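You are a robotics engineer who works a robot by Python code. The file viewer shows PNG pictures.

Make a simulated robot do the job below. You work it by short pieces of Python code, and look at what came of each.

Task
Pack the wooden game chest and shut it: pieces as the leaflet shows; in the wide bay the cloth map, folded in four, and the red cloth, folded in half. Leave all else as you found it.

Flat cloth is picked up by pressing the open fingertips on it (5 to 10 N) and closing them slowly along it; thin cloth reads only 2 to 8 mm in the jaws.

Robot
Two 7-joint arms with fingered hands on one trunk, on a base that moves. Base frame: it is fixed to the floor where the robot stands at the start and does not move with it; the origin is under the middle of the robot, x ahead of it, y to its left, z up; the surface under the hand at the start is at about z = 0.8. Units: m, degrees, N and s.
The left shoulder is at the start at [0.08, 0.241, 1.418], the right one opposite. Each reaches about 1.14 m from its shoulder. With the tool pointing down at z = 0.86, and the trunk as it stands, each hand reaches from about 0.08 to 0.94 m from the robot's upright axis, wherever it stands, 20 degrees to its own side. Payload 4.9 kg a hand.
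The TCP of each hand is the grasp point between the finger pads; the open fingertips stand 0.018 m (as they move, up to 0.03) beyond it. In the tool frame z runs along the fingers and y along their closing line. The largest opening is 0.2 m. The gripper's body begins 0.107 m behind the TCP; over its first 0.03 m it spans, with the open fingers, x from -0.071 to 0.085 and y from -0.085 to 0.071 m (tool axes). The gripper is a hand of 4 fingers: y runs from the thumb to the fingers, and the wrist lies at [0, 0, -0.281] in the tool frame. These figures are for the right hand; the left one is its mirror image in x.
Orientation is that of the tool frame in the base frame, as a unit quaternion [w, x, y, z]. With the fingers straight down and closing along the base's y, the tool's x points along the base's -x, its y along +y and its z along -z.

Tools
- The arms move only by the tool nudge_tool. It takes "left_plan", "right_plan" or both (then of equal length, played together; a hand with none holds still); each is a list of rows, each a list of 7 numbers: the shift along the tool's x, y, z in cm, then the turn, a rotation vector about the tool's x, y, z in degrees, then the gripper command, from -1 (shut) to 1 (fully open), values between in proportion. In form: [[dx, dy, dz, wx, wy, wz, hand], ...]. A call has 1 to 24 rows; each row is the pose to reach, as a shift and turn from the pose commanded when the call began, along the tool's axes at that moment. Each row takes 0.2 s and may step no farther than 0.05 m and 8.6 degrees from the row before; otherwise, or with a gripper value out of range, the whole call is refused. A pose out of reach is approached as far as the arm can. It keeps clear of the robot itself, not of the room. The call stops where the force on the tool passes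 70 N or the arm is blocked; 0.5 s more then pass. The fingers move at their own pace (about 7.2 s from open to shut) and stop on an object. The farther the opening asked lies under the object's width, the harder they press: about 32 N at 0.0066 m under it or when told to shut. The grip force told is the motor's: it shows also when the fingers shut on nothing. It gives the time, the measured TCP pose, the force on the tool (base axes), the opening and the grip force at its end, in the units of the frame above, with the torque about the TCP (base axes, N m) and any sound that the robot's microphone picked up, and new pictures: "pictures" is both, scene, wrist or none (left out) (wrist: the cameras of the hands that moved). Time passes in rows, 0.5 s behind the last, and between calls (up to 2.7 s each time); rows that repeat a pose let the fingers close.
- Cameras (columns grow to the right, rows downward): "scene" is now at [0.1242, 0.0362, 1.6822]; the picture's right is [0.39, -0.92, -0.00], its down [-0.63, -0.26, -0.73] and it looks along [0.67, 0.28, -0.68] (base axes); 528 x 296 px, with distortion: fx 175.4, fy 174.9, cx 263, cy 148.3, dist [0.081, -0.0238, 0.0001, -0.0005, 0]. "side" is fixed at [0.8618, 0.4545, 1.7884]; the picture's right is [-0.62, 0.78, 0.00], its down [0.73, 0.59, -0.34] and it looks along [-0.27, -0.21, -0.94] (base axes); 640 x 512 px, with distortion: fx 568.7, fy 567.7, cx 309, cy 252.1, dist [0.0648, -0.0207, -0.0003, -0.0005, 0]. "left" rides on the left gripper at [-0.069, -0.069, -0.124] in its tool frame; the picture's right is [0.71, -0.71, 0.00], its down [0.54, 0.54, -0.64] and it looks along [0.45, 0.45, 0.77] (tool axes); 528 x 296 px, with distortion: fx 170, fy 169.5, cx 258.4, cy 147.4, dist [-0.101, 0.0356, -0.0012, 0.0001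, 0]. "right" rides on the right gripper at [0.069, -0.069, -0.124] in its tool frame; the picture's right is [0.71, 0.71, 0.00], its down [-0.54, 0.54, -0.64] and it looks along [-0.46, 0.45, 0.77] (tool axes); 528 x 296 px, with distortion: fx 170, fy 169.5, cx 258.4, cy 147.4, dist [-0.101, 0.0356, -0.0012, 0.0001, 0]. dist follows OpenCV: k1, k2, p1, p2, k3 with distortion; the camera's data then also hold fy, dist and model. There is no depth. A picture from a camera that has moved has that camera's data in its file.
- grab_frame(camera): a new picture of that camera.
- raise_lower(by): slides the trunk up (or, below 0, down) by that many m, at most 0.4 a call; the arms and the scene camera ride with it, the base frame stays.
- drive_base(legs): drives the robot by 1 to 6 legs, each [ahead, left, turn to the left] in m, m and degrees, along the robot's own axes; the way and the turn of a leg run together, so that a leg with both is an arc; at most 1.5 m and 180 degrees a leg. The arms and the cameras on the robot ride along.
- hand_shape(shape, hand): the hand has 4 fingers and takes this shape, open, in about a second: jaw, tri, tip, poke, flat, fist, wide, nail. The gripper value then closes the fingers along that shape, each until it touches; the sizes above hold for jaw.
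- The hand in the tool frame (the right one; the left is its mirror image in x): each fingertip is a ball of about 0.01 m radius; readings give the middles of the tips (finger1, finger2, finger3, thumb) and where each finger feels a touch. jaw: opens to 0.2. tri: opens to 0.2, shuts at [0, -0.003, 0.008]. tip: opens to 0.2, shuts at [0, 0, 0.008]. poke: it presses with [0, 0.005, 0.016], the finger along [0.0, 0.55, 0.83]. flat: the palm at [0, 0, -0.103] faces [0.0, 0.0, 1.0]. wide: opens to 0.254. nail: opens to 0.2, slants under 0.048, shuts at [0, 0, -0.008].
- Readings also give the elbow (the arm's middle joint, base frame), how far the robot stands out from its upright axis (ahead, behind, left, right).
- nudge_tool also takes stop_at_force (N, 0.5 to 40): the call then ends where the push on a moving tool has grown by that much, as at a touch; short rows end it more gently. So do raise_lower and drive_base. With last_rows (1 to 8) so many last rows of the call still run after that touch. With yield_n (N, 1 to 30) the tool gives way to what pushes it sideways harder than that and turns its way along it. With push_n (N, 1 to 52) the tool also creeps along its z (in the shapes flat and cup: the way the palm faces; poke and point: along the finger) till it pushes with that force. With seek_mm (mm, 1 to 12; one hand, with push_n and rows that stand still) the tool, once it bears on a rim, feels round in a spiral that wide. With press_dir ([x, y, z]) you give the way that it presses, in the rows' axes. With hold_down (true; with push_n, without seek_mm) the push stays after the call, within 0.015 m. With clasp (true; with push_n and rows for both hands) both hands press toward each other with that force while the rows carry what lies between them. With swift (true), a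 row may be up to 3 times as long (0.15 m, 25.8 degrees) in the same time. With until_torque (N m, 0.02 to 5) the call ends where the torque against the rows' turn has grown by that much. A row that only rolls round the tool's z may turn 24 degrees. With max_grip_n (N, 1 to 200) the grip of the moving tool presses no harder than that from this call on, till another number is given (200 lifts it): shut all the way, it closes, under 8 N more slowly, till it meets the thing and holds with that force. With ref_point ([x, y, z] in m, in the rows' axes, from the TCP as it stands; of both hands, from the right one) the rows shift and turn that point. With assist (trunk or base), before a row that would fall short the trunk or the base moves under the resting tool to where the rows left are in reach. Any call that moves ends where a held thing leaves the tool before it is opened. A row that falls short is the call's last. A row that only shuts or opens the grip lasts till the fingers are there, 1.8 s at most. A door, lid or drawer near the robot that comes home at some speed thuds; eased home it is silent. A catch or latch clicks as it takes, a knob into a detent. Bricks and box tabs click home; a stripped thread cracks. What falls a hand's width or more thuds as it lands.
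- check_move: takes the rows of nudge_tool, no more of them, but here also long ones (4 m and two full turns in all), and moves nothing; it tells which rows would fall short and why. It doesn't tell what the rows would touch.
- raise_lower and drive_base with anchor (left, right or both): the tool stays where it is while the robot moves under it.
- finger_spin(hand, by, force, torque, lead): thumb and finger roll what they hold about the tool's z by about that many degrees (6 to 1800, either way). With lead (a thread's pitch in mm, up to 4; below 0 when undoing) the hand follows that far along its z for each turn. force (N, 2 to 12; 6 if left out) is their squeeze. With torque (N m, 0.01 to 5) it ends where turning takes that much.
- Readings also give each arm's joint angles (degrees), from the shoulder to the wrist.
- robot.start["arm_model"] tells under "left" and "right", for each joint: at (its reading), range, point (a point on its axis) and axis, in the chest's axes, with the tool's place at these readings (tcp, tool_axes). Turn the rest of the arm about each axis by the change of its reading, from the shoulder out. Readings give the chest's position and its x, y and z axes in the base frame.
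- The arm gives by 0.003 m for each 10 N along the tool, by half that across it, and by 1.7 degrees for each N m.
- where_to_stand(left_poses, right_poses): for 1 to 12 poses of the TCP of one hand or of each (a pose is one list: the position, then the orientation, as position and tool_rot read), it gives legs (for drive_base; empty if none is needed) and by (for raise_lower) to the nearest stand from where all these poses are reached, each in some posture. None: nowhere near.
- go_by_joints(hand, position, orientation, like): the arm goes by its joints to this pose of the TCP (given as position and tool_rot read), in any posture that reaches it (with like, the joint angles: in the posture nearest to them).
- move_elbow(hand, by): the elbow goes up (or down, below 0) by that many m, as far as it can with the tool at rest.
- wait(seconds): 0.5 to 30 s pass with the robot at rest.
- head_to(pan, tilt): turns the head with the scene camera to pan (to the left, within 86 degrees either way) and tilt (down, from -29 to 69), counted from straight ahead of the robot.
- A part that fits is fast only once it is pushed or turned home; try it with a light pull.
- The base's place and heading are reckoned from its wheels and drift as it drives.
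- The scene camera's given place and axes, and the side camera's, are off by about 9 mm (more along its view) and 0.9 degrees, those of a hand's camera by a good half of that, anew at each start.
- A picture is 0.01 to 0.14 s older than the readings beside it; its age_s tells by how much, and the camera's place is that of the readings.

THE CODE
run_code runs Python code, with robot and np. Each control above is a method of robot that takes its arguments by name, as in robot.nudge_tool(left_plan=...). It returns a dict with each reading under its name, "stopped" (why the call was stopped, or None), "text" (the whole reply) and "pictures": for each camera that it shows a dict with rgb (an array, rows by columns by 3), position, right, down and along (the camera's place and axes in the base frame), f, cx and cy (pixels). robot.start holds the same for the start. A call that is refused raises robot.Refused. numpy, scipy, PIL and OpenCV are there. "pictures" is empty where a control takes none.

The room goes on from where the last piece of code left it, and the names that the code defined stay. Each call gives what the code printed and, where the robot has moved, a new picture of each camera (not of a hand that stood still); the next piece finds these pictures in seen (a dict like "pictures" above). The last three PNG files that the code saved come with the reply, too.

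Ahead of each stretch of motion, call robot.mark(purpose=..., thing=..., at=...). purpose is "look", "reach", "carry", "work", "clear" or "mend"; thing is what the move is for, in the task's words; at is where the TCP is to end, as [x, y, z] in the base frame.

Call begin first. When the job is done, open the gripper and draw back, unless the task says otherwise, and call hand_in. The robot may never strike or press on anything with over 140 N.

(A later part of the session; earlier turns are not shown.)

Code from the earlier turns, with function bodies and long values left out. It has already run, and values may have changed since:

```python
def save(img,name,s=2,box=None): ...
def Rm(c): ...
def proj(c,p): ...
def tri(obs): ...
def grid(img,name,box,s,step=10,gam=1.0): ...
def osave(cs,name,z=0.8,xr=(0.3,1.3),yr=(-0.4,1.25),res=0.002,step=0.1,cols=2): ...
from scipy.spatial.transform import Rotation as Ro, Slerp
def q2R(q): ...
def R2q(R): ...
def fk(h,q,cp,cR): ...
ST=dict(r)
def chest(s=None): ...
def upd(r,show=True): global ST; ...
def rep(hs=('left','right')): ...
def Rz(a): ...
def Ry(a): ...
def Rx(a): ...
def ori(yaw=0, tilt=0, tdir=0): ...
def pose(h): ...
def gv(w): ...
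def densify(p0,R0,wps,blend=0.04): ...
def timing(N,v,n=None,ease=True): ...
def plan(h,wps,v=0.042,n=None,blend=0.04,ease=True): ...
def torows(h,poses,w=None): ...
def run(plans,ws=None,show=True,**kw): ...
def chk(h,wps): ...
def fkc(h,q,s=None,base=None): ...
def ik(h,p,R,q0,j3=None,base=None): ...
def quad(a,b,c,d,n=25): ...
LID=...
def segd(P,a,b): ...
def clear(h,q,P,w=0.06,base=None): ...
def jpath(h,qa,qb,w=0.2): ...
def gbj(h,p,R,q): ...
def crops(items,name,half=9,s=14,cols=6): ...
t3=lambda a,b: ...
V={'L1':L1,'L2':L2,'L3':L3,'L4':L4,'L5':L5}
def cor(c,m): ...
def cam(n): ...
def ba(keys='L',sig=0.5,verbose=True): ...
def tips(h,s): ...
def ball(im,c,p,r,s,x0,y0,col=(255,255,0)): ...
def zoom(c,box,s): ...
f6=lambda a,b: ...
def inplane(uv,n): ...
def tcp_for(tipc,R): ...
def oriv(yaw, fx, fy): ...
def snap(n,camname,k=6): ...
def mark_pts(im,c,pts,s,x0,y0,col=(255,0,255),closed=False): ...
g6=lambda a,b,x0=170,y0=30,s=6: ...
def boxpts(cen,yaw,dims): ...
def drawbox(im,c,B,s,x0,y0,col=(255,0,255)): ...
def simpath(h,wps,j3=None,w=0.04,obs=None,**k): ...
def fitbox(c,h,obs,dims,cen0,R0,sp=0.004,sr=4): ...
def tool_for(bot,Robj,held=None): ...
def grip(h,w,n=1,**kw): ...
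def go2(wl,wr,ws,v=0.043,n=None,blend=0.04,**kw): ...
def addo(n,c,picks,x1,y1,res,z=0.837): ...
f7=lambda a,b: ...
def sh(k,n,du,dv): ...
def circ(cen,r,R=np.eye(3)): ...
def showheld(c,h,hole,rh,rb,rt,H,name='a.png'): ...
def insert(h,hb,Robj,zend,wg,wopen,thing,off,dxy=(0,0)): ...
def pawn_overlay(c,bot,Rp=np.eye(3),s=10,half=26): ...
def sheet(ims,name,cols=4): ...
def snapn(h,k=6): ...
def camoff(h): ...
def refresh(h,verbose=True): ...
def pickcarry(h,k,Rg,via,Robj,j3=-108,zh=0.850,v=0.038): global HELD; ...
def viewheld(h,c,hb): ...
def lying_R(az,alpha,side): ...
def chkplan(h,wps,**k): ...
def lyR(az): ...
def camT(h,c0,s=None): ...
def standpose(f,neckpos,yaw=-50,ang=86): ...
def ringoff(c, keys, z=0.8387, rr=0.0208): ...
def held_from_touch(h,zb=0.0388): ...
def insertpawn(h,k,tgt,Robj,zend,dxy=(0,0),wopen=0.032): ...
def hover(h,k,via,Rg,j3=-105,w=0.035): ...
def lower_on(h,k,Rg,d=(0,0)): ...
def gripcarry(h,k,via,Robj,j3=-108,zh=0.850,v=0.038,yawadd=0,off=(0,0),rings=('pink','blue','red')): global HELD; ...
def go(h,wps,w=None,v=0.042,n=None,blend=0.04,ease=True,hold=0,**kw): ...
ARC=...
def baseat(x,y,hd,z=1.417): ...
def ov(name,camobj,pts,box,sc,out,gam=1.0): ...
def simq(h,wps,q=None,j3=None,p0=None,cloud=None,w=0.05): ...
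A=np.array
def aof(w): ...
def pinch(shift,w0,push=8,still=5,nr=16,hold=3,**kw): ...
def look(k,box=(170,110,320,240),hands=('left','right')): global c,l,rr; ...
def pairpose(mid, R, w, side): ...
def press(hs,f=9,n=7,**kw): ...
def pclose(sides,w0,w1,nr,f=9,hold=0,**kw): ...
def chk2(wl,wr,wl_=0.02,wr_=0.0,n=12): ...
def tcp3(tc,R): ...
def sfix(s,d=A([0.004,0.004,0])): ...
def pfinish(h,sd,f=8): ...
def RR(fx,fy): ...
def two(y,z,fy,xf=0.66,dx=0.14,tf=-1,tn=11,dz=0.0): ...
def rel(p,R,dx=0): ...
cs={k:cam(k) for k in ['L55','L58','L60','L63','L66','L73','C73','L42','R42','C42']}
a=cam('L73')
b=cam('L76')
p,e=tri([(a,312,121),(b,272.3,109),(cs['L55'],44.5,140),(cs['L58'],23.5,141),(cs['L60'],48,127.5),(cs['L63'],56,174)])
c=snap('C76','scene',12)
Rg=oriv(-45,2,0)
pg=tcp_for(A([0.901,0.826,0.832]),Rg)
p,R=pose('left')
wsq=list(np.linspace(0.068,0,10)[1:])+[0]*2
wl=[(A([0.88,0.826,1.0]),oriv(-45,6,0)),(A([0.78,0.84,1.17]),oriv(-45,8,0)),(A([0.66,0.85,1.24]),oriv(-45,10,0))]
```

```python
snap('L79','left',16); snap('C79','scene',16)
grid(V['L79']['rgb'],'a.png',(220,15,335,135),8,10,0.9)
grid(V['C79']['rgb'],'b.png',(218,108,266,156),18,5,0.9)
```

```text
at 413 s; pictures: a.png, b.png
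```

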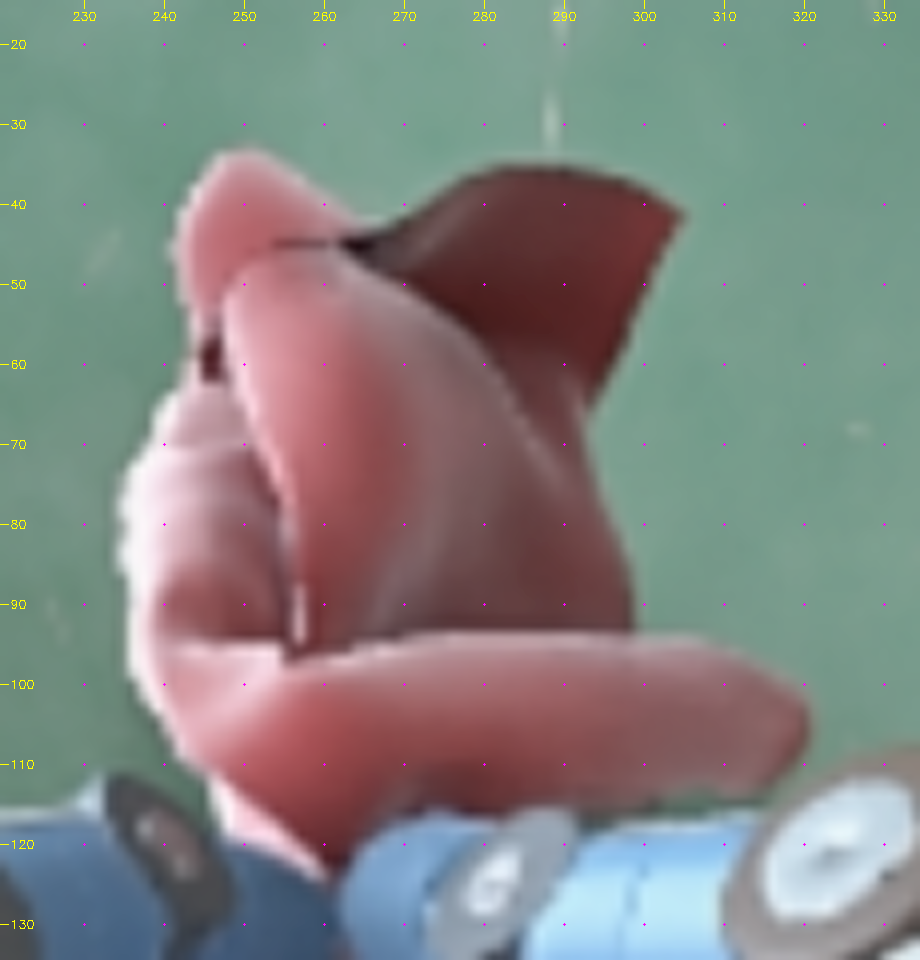

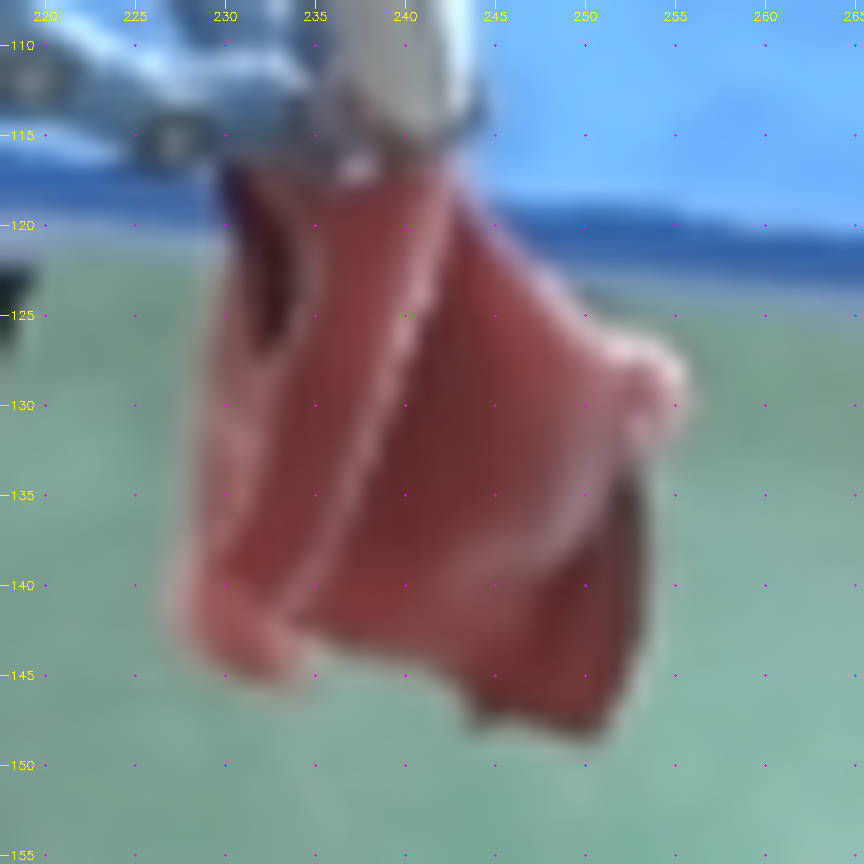

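```python
l=cam('L79'); c=cam('C79')
for nm,ob in [('low',[(l,305,41),(c,251,149)]),('low2',[(l,305,41),(c,244,148.5)]),('lobe',[(l,321,105),(c,233.5,145.5)]),('lobe2',[(l,318,108),(c,228,143)]),('knob',[(l,250,33),(c,256,129.5)])]:
    p,e=tri(ob); print(nm,p.round(4),np.round(e,1).tolist())
print(tips('left',ST).mean(0))
```

```text
low [0.6213 0.7814 1.0749] [[0.1, -1.3], [-0.4, -0.0]]
low2 [0.6191 0.7966 1.0766] [[-0.1, 10.1], [3.1, 0.2]]
lobe [0.5881 0.8502 1.1305] [[1.4, -5.1], [-1.6, -0.8]]
lobe2 [0.592  0.8648 1.1329] [[-0.4, 1.5], [0.5, 0.2]]
knob [0.6942 0.7695 1.126 ] [[-0.1, -1.3], [-0.3, -0.0]]
[0.6602879  0.84664547 1.23841125]
at 413 s; pictures: none, as the robot has not moved
```

```python
Rg=oriv(-45,18,52); print(Rg.round(2))
tgt=A([0.628,0.781,1.085])
pre=tcp_for(tgt-Rg[:,2]*0.10,Rg)
simq('right',[(pre,Rg),(tcp_for(tgt,Rg),Rg)],cloud=LID,w=0.07)
print(robot.check_move(right_plan=torows('right',plan('right',[(pre,Rg),(tcp_for(tgt,Rg),Rg)],n=16),0.07))['text'].split('\n')[0])
robot.mark(purpose='reach',thing='red cloth',at=tgt.round(3).tolist())
r=go('right',[(pre,Rg)],w=0.08,n=12)
rr=snap('R80','right',8); l=snap('L80','left',6); c=snap('C80','scene',6)
grid(V['R80']['rgb'],'a.png',(150,0,528,260),3,20,0.9)
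```

```text
[[-0.84  0.5   0.19]
 [ 0.44  0.44  0.79]
 [ 0.31  0.75 -0.59]]
[0.607 0.696 1.148] q [ 54.  60. -88. 127.  74. -55.  13.] elb [0.36 0.12 1.2 ] wr [0.55 0.47 1.32] e 0.0 {}
[0.626 0.775 1.09 ] q [ 44.  56. -90. 119.  65. -52.  16.] elb [0.4  0.19 1.17] wr [0.57 0.55 1.26] e 0.0 {}
every row is in reach
t 415.9 stopped: None base [0.0229, 0.6584, -0.2] chest [0.0289, 0.6541, 1.4168]
right [0.6072, 0.6949, 1.149] [-0.035, 0.275, 0.847, 0.455] F [1.5, -2.4, -0.8] w 0.0808 g 0.0 q [54.0, 60.3, -87.6, 126.6, 74.9, -55.2, 12.4] elb [0.363, 0.121, 1.197]
at 416 s; pictures: scene, right, side, a.png
```

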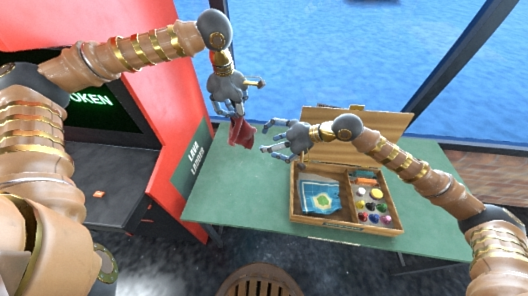

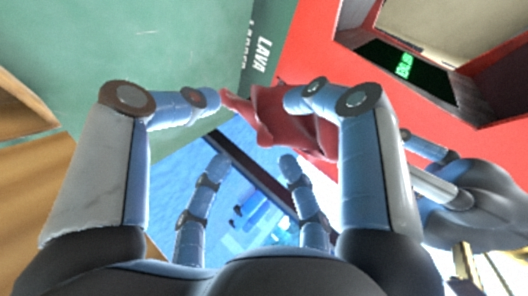

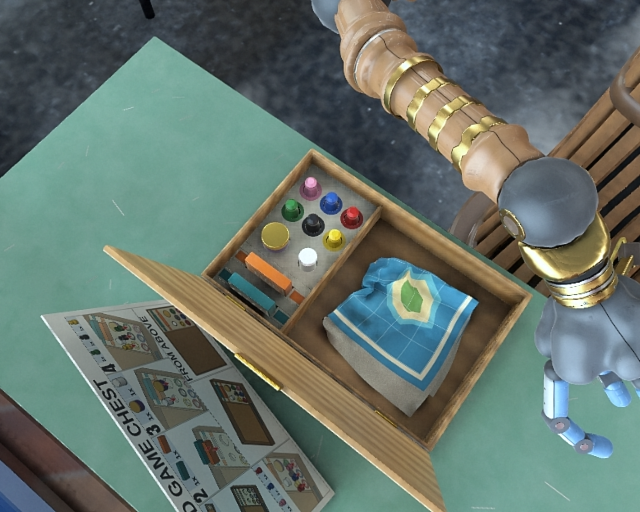

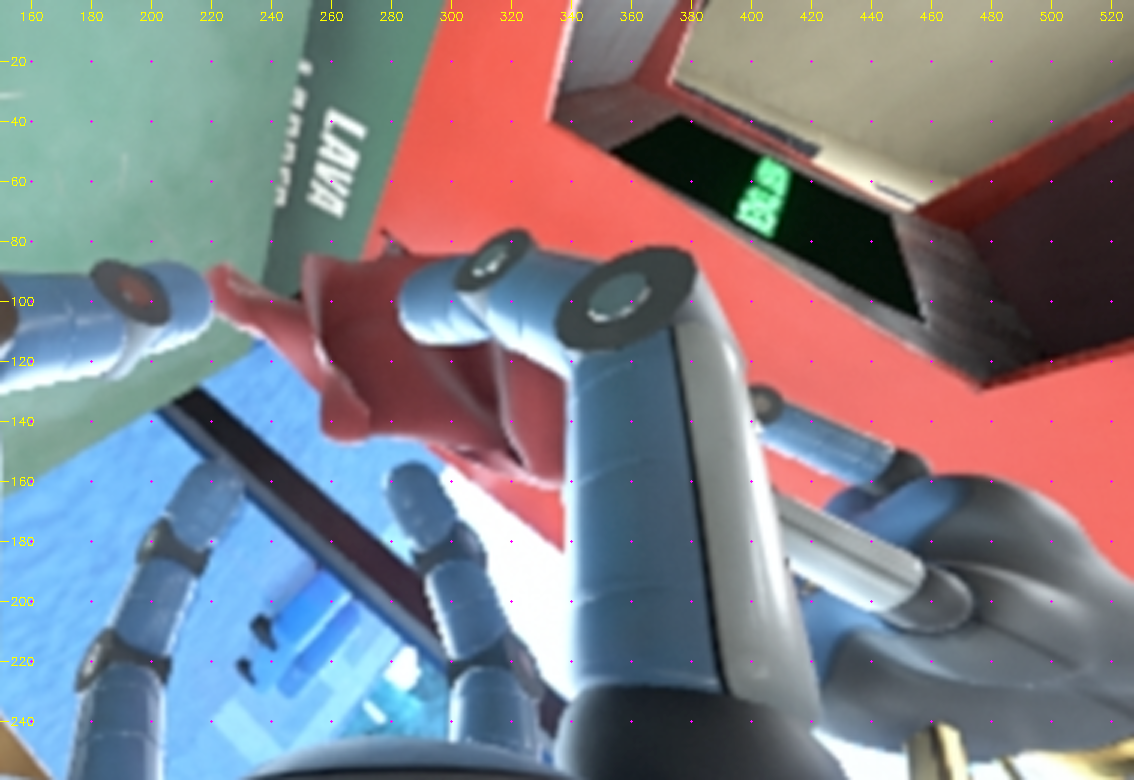

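```python
snap('R80','right',16); snap('C80','scene',16); snap('L80','left',12)
rr=cam('R80'); l=cam('L80'); c=cam('C80')
grid(V['R80']['rgb'],'a.png',(205,65,350,170),7,10,0.9)
grid(V['C80']['rgb'],'b.png',(218,108,266,156),18,5,0.9)
for nm,P in [('low',[0.6213,0.7814,1.0749]),('lobe',[0.59,0.858,1.131]),('knob',[0.6942,0.7695,1.126])]:
    print(nm,np.round(np.ravel(proj(rr,A(P))),1))
for Rp in [(221,89),(252,85),(258,144),(278,77)]:
    for nm,ob in [('L305',(l,305,41)),('L285',(l,285,35)),('L250',(l,250,33)),('C251',(c,251,149)),('C244',(c,244,148.5)),('C256',(c,256,129.5))]:
        p,e=tri([(rr,*Rp),ob]); 
        if np.abs(e).max()<4: print(Rp,nm,p.round(3),np.round(e,1).tolist())
```

```text
low [249.8  84.2]
lobe [316.4  71.7]
knob [258.9 143.5]
(221, 89) L285 [0.655 0.779 1.026] [[1.0, -1.3], [-1.0, -1.3]]
(221, 89) C251 [0.671 0.791 1.012] [[0.1, 0.4], [-0.0, 0.1]]
(221, 89) C244 [0.71  0.837 0.966] [[-0.3, -1.2], [0.1, -0.5]]
(252, 85) L305 [0.621 0.782 1.078] [[-0.1, 0.1], [0.1, 0.1]]
(252, 85) C251 [0.618 0.778 1.081] [[-0.1, -0.4], [0.0, -0.1]]
(252, 85) C244 [0.641 0.815 1.055] [[-0.4, -2.3], [0.2, -0.8]]
(258, 144) L250 [0.695 0.77  1.125] [[0.4, -0.6], [-0.6, -0.8]]
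(258, 144) C256 [0.695 0.768 1.126] [[-0.0, 0.1], [-0.0, 0.0]]
(278, 77) C251 [0.586 0.771 1.117] [[0.2, 1.3], [-0.1, 0.3]]
(278, 77) C244 [0.601 0.804 1.1  ] [[-0.1, -0.8], [0.1, -0.2]]
at 416 s; pictures: a.png, b.png
```

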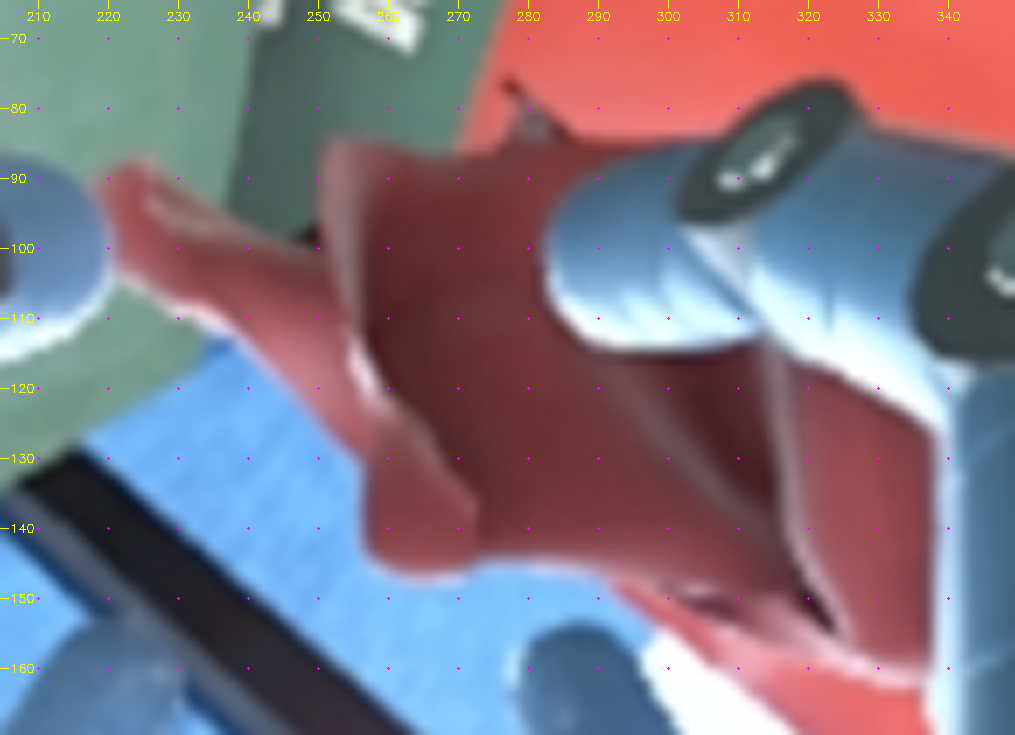

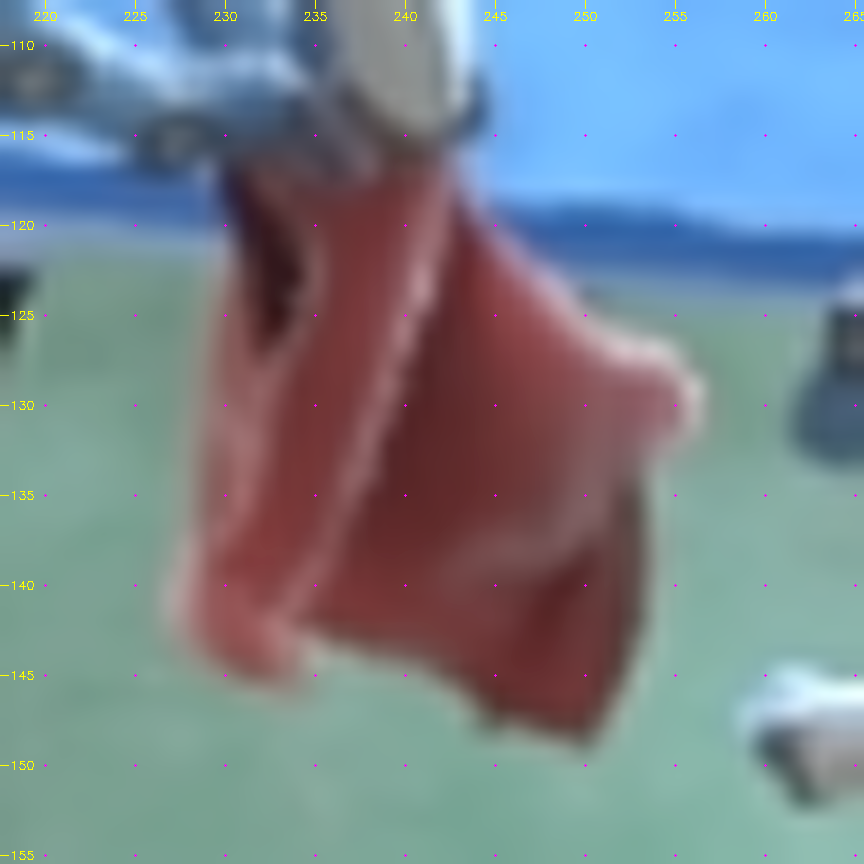

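```python
pl,Rl=pose('left'); piv=tips('left',ST).mean(0)
def leanR(az,t,yaw=-45): return oriv(yaw,t*np.cos(np.radians(az)),t*np.sin(np.radians(az)))
for rot,az in [(45,40),(30,25),(0,0)]:
    Z=Rz(rot); cor=piv+Z@(A([0.621,0.782,1.078])-piv); n=Z@A([0.39,0.82,-0.43])
    Rg=leanR(az,80); d=Rg[:,2]
    tg=cor+Z@A([0.012,0.003,0.014])
    print('rot',rot,'corner',cor.round(3),'d',d.round(2),'d.n',round(d@n,2))
    simq('right',[(tcp_for(tg-d*0.08,Rg),Rg),(tcp_for(tg,Rg),Rg)],cloud=LID,w=0.07)
    chk2([(pl,Z@Rl)],[(tcp_for(tg-d*0.08,Rg),Rg),(tcp_for(tg,Rg),Rg)],0,0.07,20)
```

```text
rot 45 corner [0.678 0.773 1.078] d [ 0.55  0.78 -0.3 ] d.n 0.63
[0.636 0.715 1.118] q [  64.   47. -105.  130.   31.  -36.   -5.] elb [0.28 0.14 1.1 ] wr [0.47 0.5  1.2 ] e 0.0 {}
[0.68  0.778 1.094] q [ 51.  43. -98. 120.  27. -35.  -5.] elb [0.32 0.2  1.09] wr [0.52 0.56 1.18] e 0.0 {}
every row is in reach
rot 30 corner [0.658 0.771 1.078] d [ 0.79  0.56 -0.25] d.n 0.55
[0.597 0.731 1.114] q [  62.   39. -118.  137.  -17.  -55.   15.] elb [0.26 0.2  1.06] wr [0.37 0.58 1.18] e 0.0 {}
[0.661 0.775 1.094] q [  49.   36. -106.  126.  -14.  -52.   14.] elb [0.3  0.24 1.05] wr [0.43 0.62 1.16] e 0.0 {}
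every row is in reach
rot 0 corner [0.621 0.782 1.078] d [ 0.98  0.   -0.17] d.n 0.46
[0.546 0.785 1.107] q [   9.   43. -105.  122.  -43. -115.   34.] elb [0.4  0.4  1.08] wr [0.26 0.79 1.15] e 0.0 {}
[0.625 0.785 1.093] q [  13.   45. -102.  116.  -38. -105.   37.] elb [0.41 0.38 1.1 ] wr [0.34 0.79 1.14] e 0.0 {}
every row is in reach
at 416 s; pictures: scene, side
```

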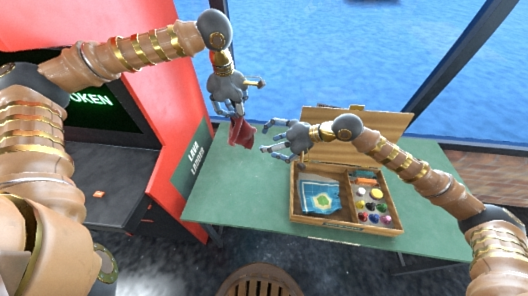

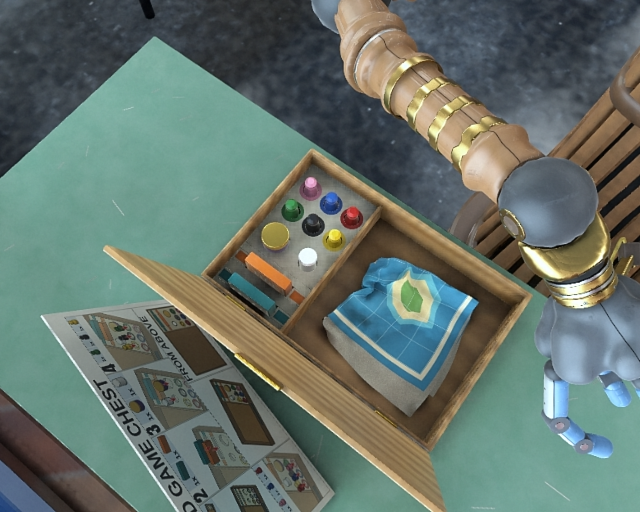

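```python
def leanR(az,t,yaw=-45):
    u=A([np.cos(np.radians(az)),np.sin(np.radians(az)),0]); ax=np.cross([0,0,-1.],u)
    return Ro.from_rotvec(ax*np.radians(t)).as_matrix()@ori(yaw)
Rg=leanR(72,75); d=Rg[:,2]; print(d)
tg=A([0.69,0.815,1.01])
simq('right',[(tcp_for(tg-d*0.11,Rg),Rg),(tcp_for(tg,Rg),Rg)],cloud=LID,w=0.08)
robot.mark(purpose='reach',thing='red cloth',at=tg.tolist())
r=go('right',[(tcp_for(tg-d*0.11,Rg),Rg)],w=0.08,n=9)
rr=snap('R81','right',12); l=snap('L81','left',6); c=snap('C81','scene',8)
grid(V['R81']['rgb'],'a.png',(180,20,420,220),5,10,0.9)
```

```text
[ 0.2984875   0.91865005 -0.25881905]
[0.655 0.707 1.041] q [ 65.  40. -99. 112.  85. -37. -19.] elb [0.26 0.17 1.07] wr [0.56 0.45 1.12] e 0.0 {}
[0.688 0.808 1.012] q [ 47.  38. -92. 101.  79. -30. -15.] elb [0.32 0.24 1.06] wr [0.6  0.55 1.09] e 0.0 {}
t 418.1 stopped: None base [0.0229, 0.6584, -0.2] chest [0.0284, 0.6542, 1.4162]
right [0.6547, 0.707, 1.0397] [-0.049, 0.306, 0.734, 0.605] F [2.5, -1.6, 0.7] w 0.0808 g 0.1 q [64.5, 40.3, -98.9, 111.3, 86.1, -36.5, -19.6] elb [0.2601, 0.173, 1.071]
Traceback (most recent call last):
  File "code151", line 10, in <module>
    rr=snap('R81','right',12); l=snap('L81','left',6); c=snap('C81','scene',8)
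  File "code22", line 11, in snap
    V[n]=avg(camname,k); SS[n]=dict(ST); return cam(n)
                                                ~~~^^^
  File "code20", line 13, in cam
    def cam(n): return cor(V[n],MT[n[0]])
                       ~~~^^^^^^^^^^^^^^^
TypeError: 'numpy.ndarray' object is not callable
at 418 s; pictures: scene, right, side
```

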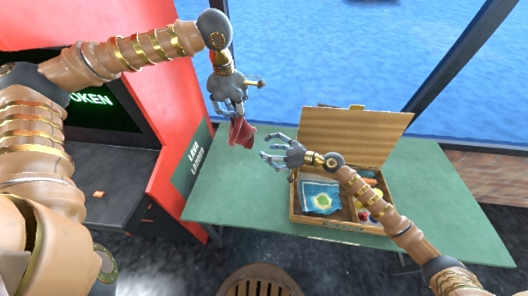

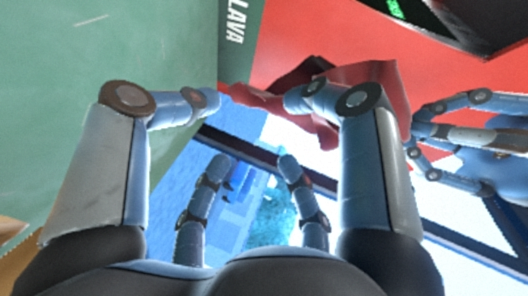

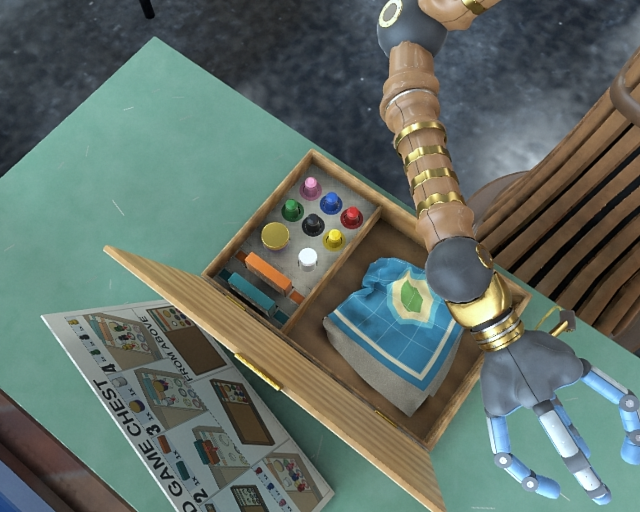

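```python
import linecache, ast
names=set()
for i in range(0,160):
    ls=linecache.getlines(f'code{i}')
    src=''.join(ls)
    if not src: continue
    try: t=ast.parse(src)
    except Exception: continue
    for nd in t.body:
        if isinstance(nd,ast.FunctionDef):
            names.add(nd.name)
            if nd.name=='cor': corsrc=ast.get_source_segment(src,nd)
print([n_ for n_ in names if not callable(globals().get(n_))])
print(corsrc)
exec(corsrc)
rr=snap('R81','right',12); l=snap('L81','left',6); c=snap('C81','scene',8)
grid(V['R81']['rgb'],'a.png',(180,20,420,220),5,10,0.9)
```

```text
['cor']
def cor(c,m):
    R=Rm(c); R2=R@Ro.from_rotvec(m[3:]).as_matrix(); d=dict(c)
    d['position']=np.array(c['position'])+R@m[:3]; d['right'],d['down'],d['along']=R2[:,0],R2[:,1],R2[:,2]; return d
at 418 s; pictures: a.png
```

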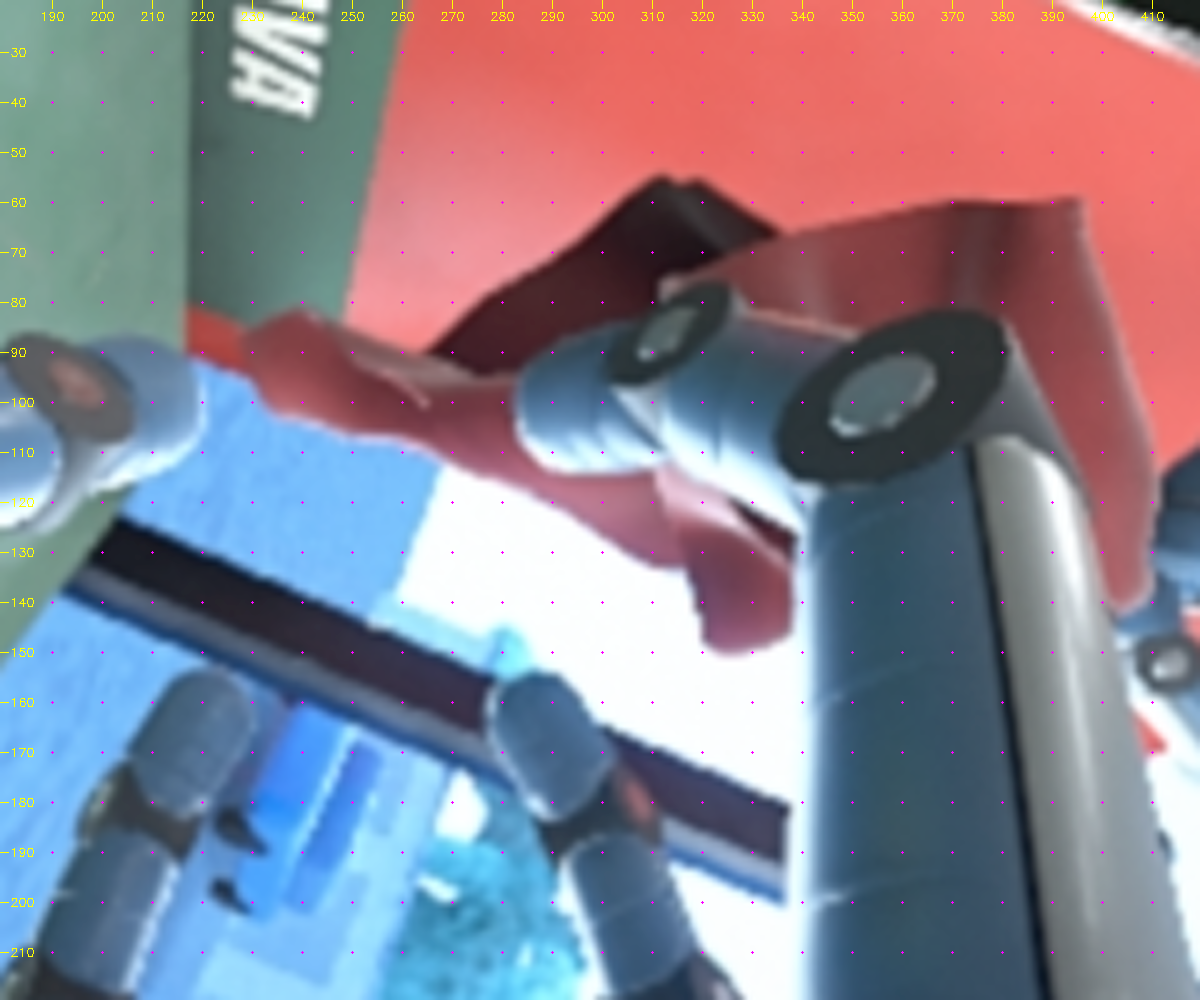

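```python
r0=cam('R80'); r1=cam('R81')
for nm,ob in [('tipA',[(r0,224,87),(r1,240,81)]),('tipB',[(r0,218,91),(r1,228,89)]),('tipC',[(r0,221,103),(r1,233,101)]),('neck',[(r0,237,105),(r1,263,102)]),('low',[(r0,252,85),(r1,312,76),(l,305,41)]),('dark',[(r0,277,76),(r1,312,55)]),('dark2',[(r1,312,55),(c,244,148.5)]),('lobe',[(r1,395.5,59.5),(l,321,105),(c,233.5,145.5)]),('knob',[(r0,258,144),(r1,321,149)])]:
    p_,e_=tri(ob); print(nm,p_.round(4),np.round(e_,1).tolist(),'C',np.round(np.ravel(proj(c,p_)),1),'L',np.round(np.ravel(proj(l,p_)),1))
```

```text
tipA [0.6979 0.8322 0.9801] [[0.1, -0.2], [-0.1, 0.3]] C [244.4 148.1] L [262.3  59.1]
tipB [0.7217 0.8343 0.961 ] [[-0.3, 0.5], [0.2, -0.8]] C [245.2 146.9] L [253.   57.8]
tipC [0.7486 0.8382 0.9709] [[-0.0, -0.0], [-0.0, 0.0]] C [245.4 141.9] L [240.5  60. ]
neck [0.7142 0.8282 1.0246] [[-0.2, 0.3], [0.1, -0.4]] C [245.2 140. ] L [250.8  61.6]
low [0.6218 0.7848 1.0725] [[-2.0, -2.0], [2.5, 2.3], [-0.8, 1.3]] C [249.8 149. ] L [304.2  42.3]
dark [0.639  0.8752 1.065 ] [[-0.1, 0.2], [0.1, -0.3]] C [231.1 145. ] L [286.6  95.6]
dark2 [0.6197 0.8142 1.065 ] [[0.5, 5.9], [-0.6, 1.2]] C [243.4 149.7] L [302.3  61.6]
lobe [0.5885 0.8439 1.1429] [[-1.0, -7.7], [3.3, -5.3], [-0.6, -2.8]] C [232.9 142.7] L [324.3  99.7]
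knob [0.6987 0.7704 1.1243] [[-0.2, 0.3], [0.1, -0.4]] C [255.6 128.9] L [246.7  32.7]
at 418 s; pictures: none, as the robot has not moved
```

```python
pl,Rl=pose('left'); piv=tips('left',ST).mean(0); Z=Rz(52)
off=Z@(A([0.722,0.833,0.985])-piv)
want=A([0.695,0.825,1.045])
pl2=pl+(want-off-piv); Rl2=oriv(-45+52,8,0)
print(pl2)
Rg=leanR(66,87); d=Rg[:,2]
simq('left',[(pl2,Rl2)],cloud=ARC,w=0.02)
simq('right',[(tcp_for(want-d*0.11,Rg),Rg),(tcp_for(want+d*0.01,Rg),Rg)],cloud=LID,w=0.08)
chk2([(pl2,Rl2)],[(tcp_for(want-d*0.11,Rg),Rg)],0,0.08,12)
r=go2([(pl2,Rl2)],[(tcp_for(want-d*0.11,Rg),Rg)],{'left':0,'right':0.075},n=12)
rr=snap('R82','right',12); l=snap('L82','left',8); c=snap('C82','scene',12)
grid(V['R82']['rgb'],'a.png',(180,20,420,220),5,10,0.9)
grid(V['C82']['rgb'],'b.png',(215,85,300,170),11,5,0.9)
```

```text
[0.6468286  0.78556628 1.301     ]
[0.647 0.786 1.301] q [  42.   97.  -73.  114.   96. -100.  170.] elb [0.46 1.16 1.49] wr [0.6  0.78 1.58] e 0.0 {}
[0.647 0.717 1.051] q [  75.   30. -106.  112.   92.  -30.  -40.] elb [0.19 0.21 1.02] wr [0.52 0.46 1.07] e 0.0 {}
[0.696 0.827 1.045] q [ 47.  30. -90. 101.  85. -21. -33.] elb [0.28 0.28 1.03] wr [0.57 0.57 1.06] e 0.0 {}
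every row is in reach
t 420.4 stopped: stopped in row 6 (left hand): the arm was blocked (forearm on something outside); the commanded pose is now the measured one base [0.0225, 0.6583, -0.1] chest [0.0275, 0.6547, 1.4155]
left [0.653, 0.8328, 1.2567] [0.074, 0.247, 0.966, 0.017] F [-0.2, -2.3, 1.6] w 0.0225 g 25.0 q [46.9, 88.9, -72.8, 117.1, 88.5, -102.6, 130.3] elb [0.437, 1.194, 1.42]
right [0.6504, 0.7118, 1.0431] [-0.031, 0.296, 0.716, 0.631] F [3.2, -2.1, 1.5] w 0.0744 g 0.1 q [67.4, 37.3, -100.7, 111.8, 87.2, -34.4, -25.0] elb [0.241, 0.183, 1.055]
at 424 s; hardest press of base, trunk or arm so far: 89 N; pictures: scene, right, left, side, a.png, b.png
```

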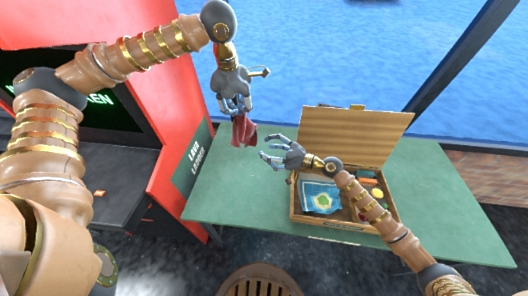

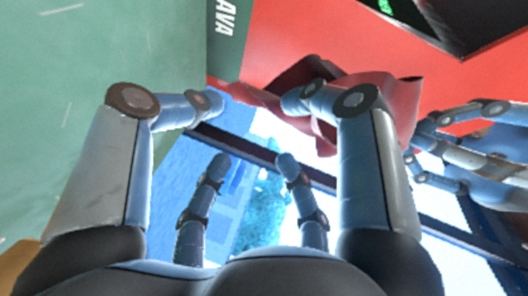

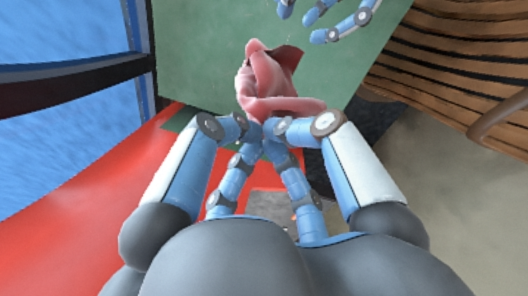

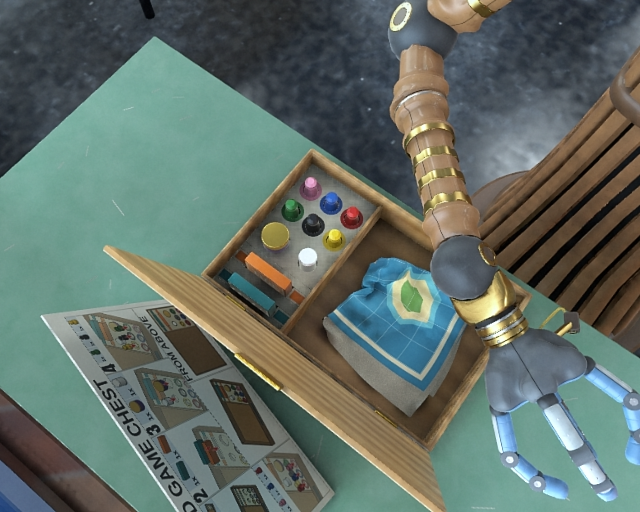

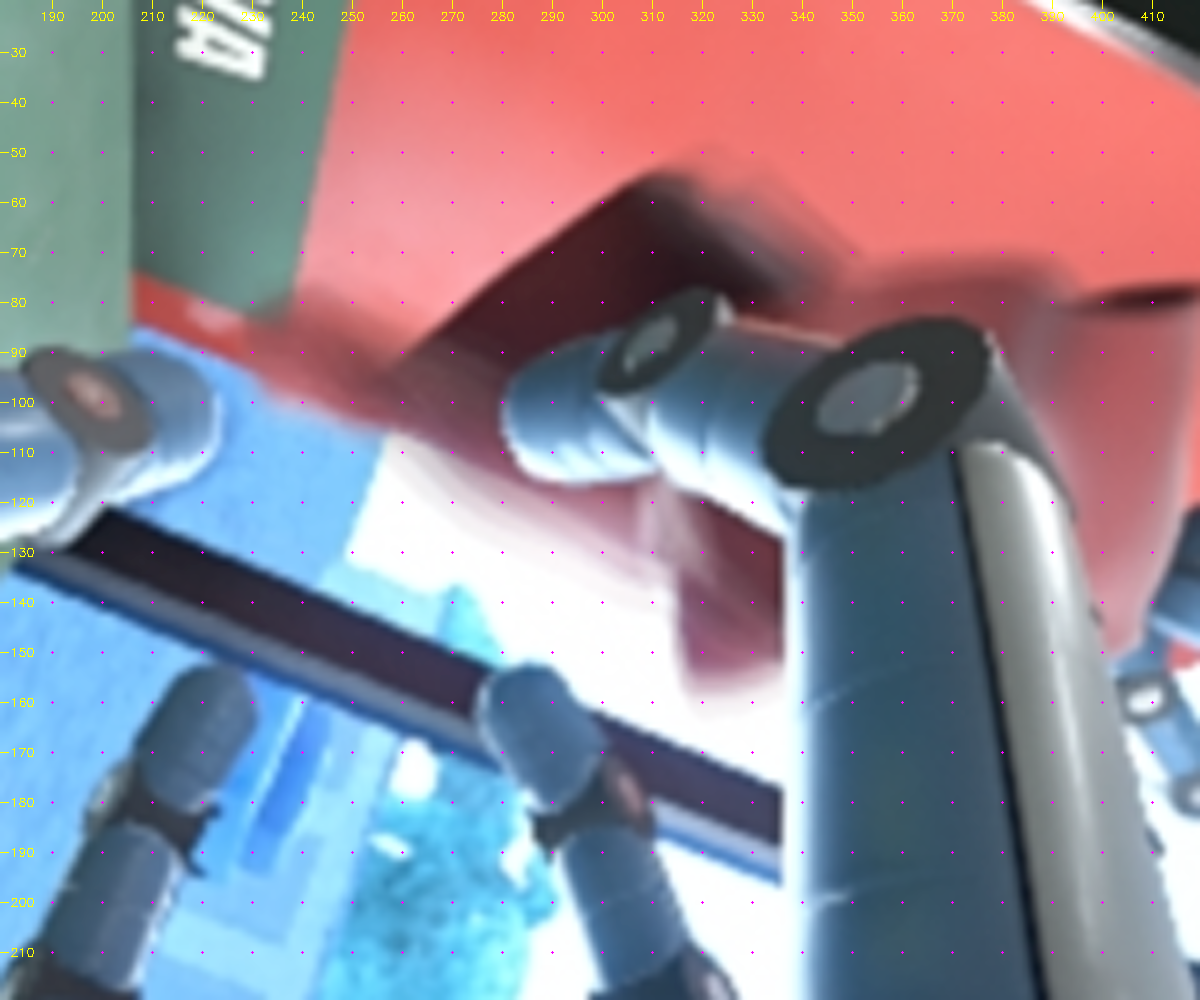

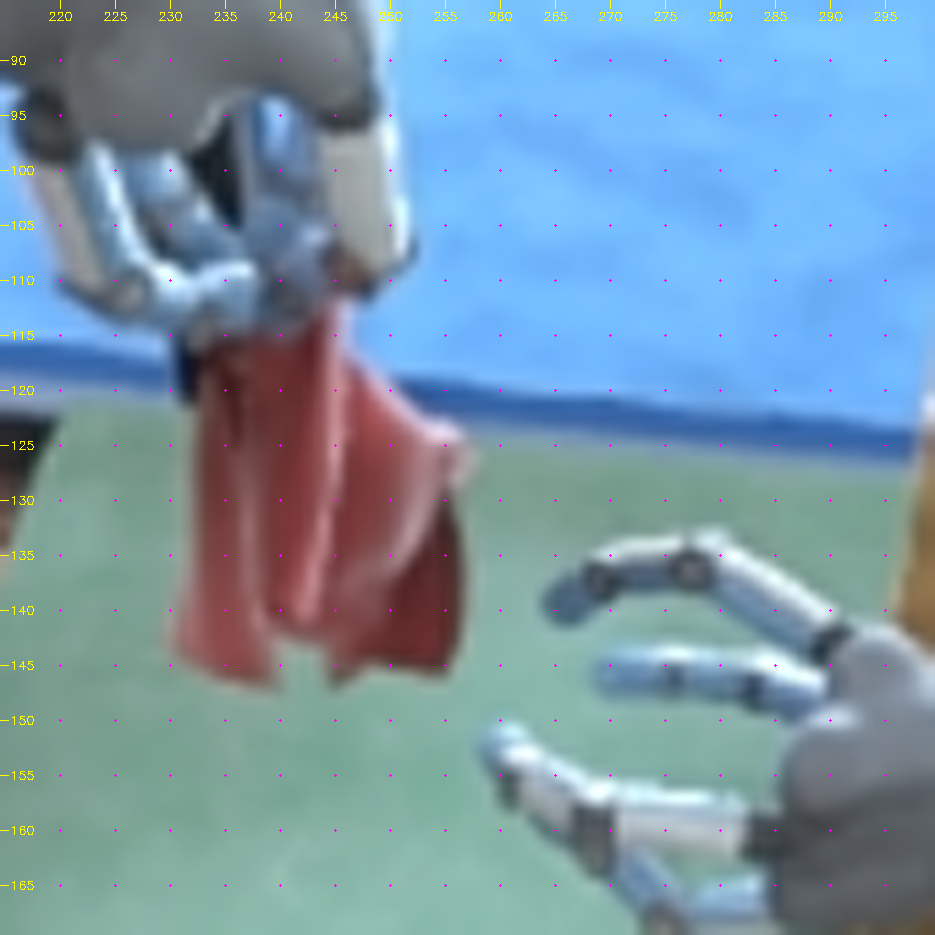

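```python
import inspect
look(83,box=(100,40,320,240))
s=sfix(snap('S83','side',4))
save(V['S83']['rgb'],'c.png',2)
rep()
```

```text
t 420.4 stopped: stopped in row 6 (left hand): the arm was blocked (forearm on something outside); the commanded pose is now the measured one base [0.0225, 0.6583, -0.1] chest [0.0275, 0.6547, 1.4155]
left [0.653, 0.8328, 1.2567] [0.074, 0.247, 0.966, 0.017] F [-0.2, -2.3, 1.6] w 0.0225 g 25.0 q [46.9, 88.9, -72.8, 117.1, 88.5, -102.6, 130.3] elb [0.437, 1.194, 1.42]
right [0.6504, 0.7118, 1.0431] [-0.031, 0.296, 0.716, 0.631] F [3.2, -2.1, 1.5] w 0.0744 g 0.1 q [67.4, 37.3, -100.7, 111.8, 87.2, -34.4, -25.0] elb [0.241, 0.183, 1.055]
at 424 s; hardest press of base, trunk or arm so far: 89 N; pictures: a.png, b.png, c.png
```

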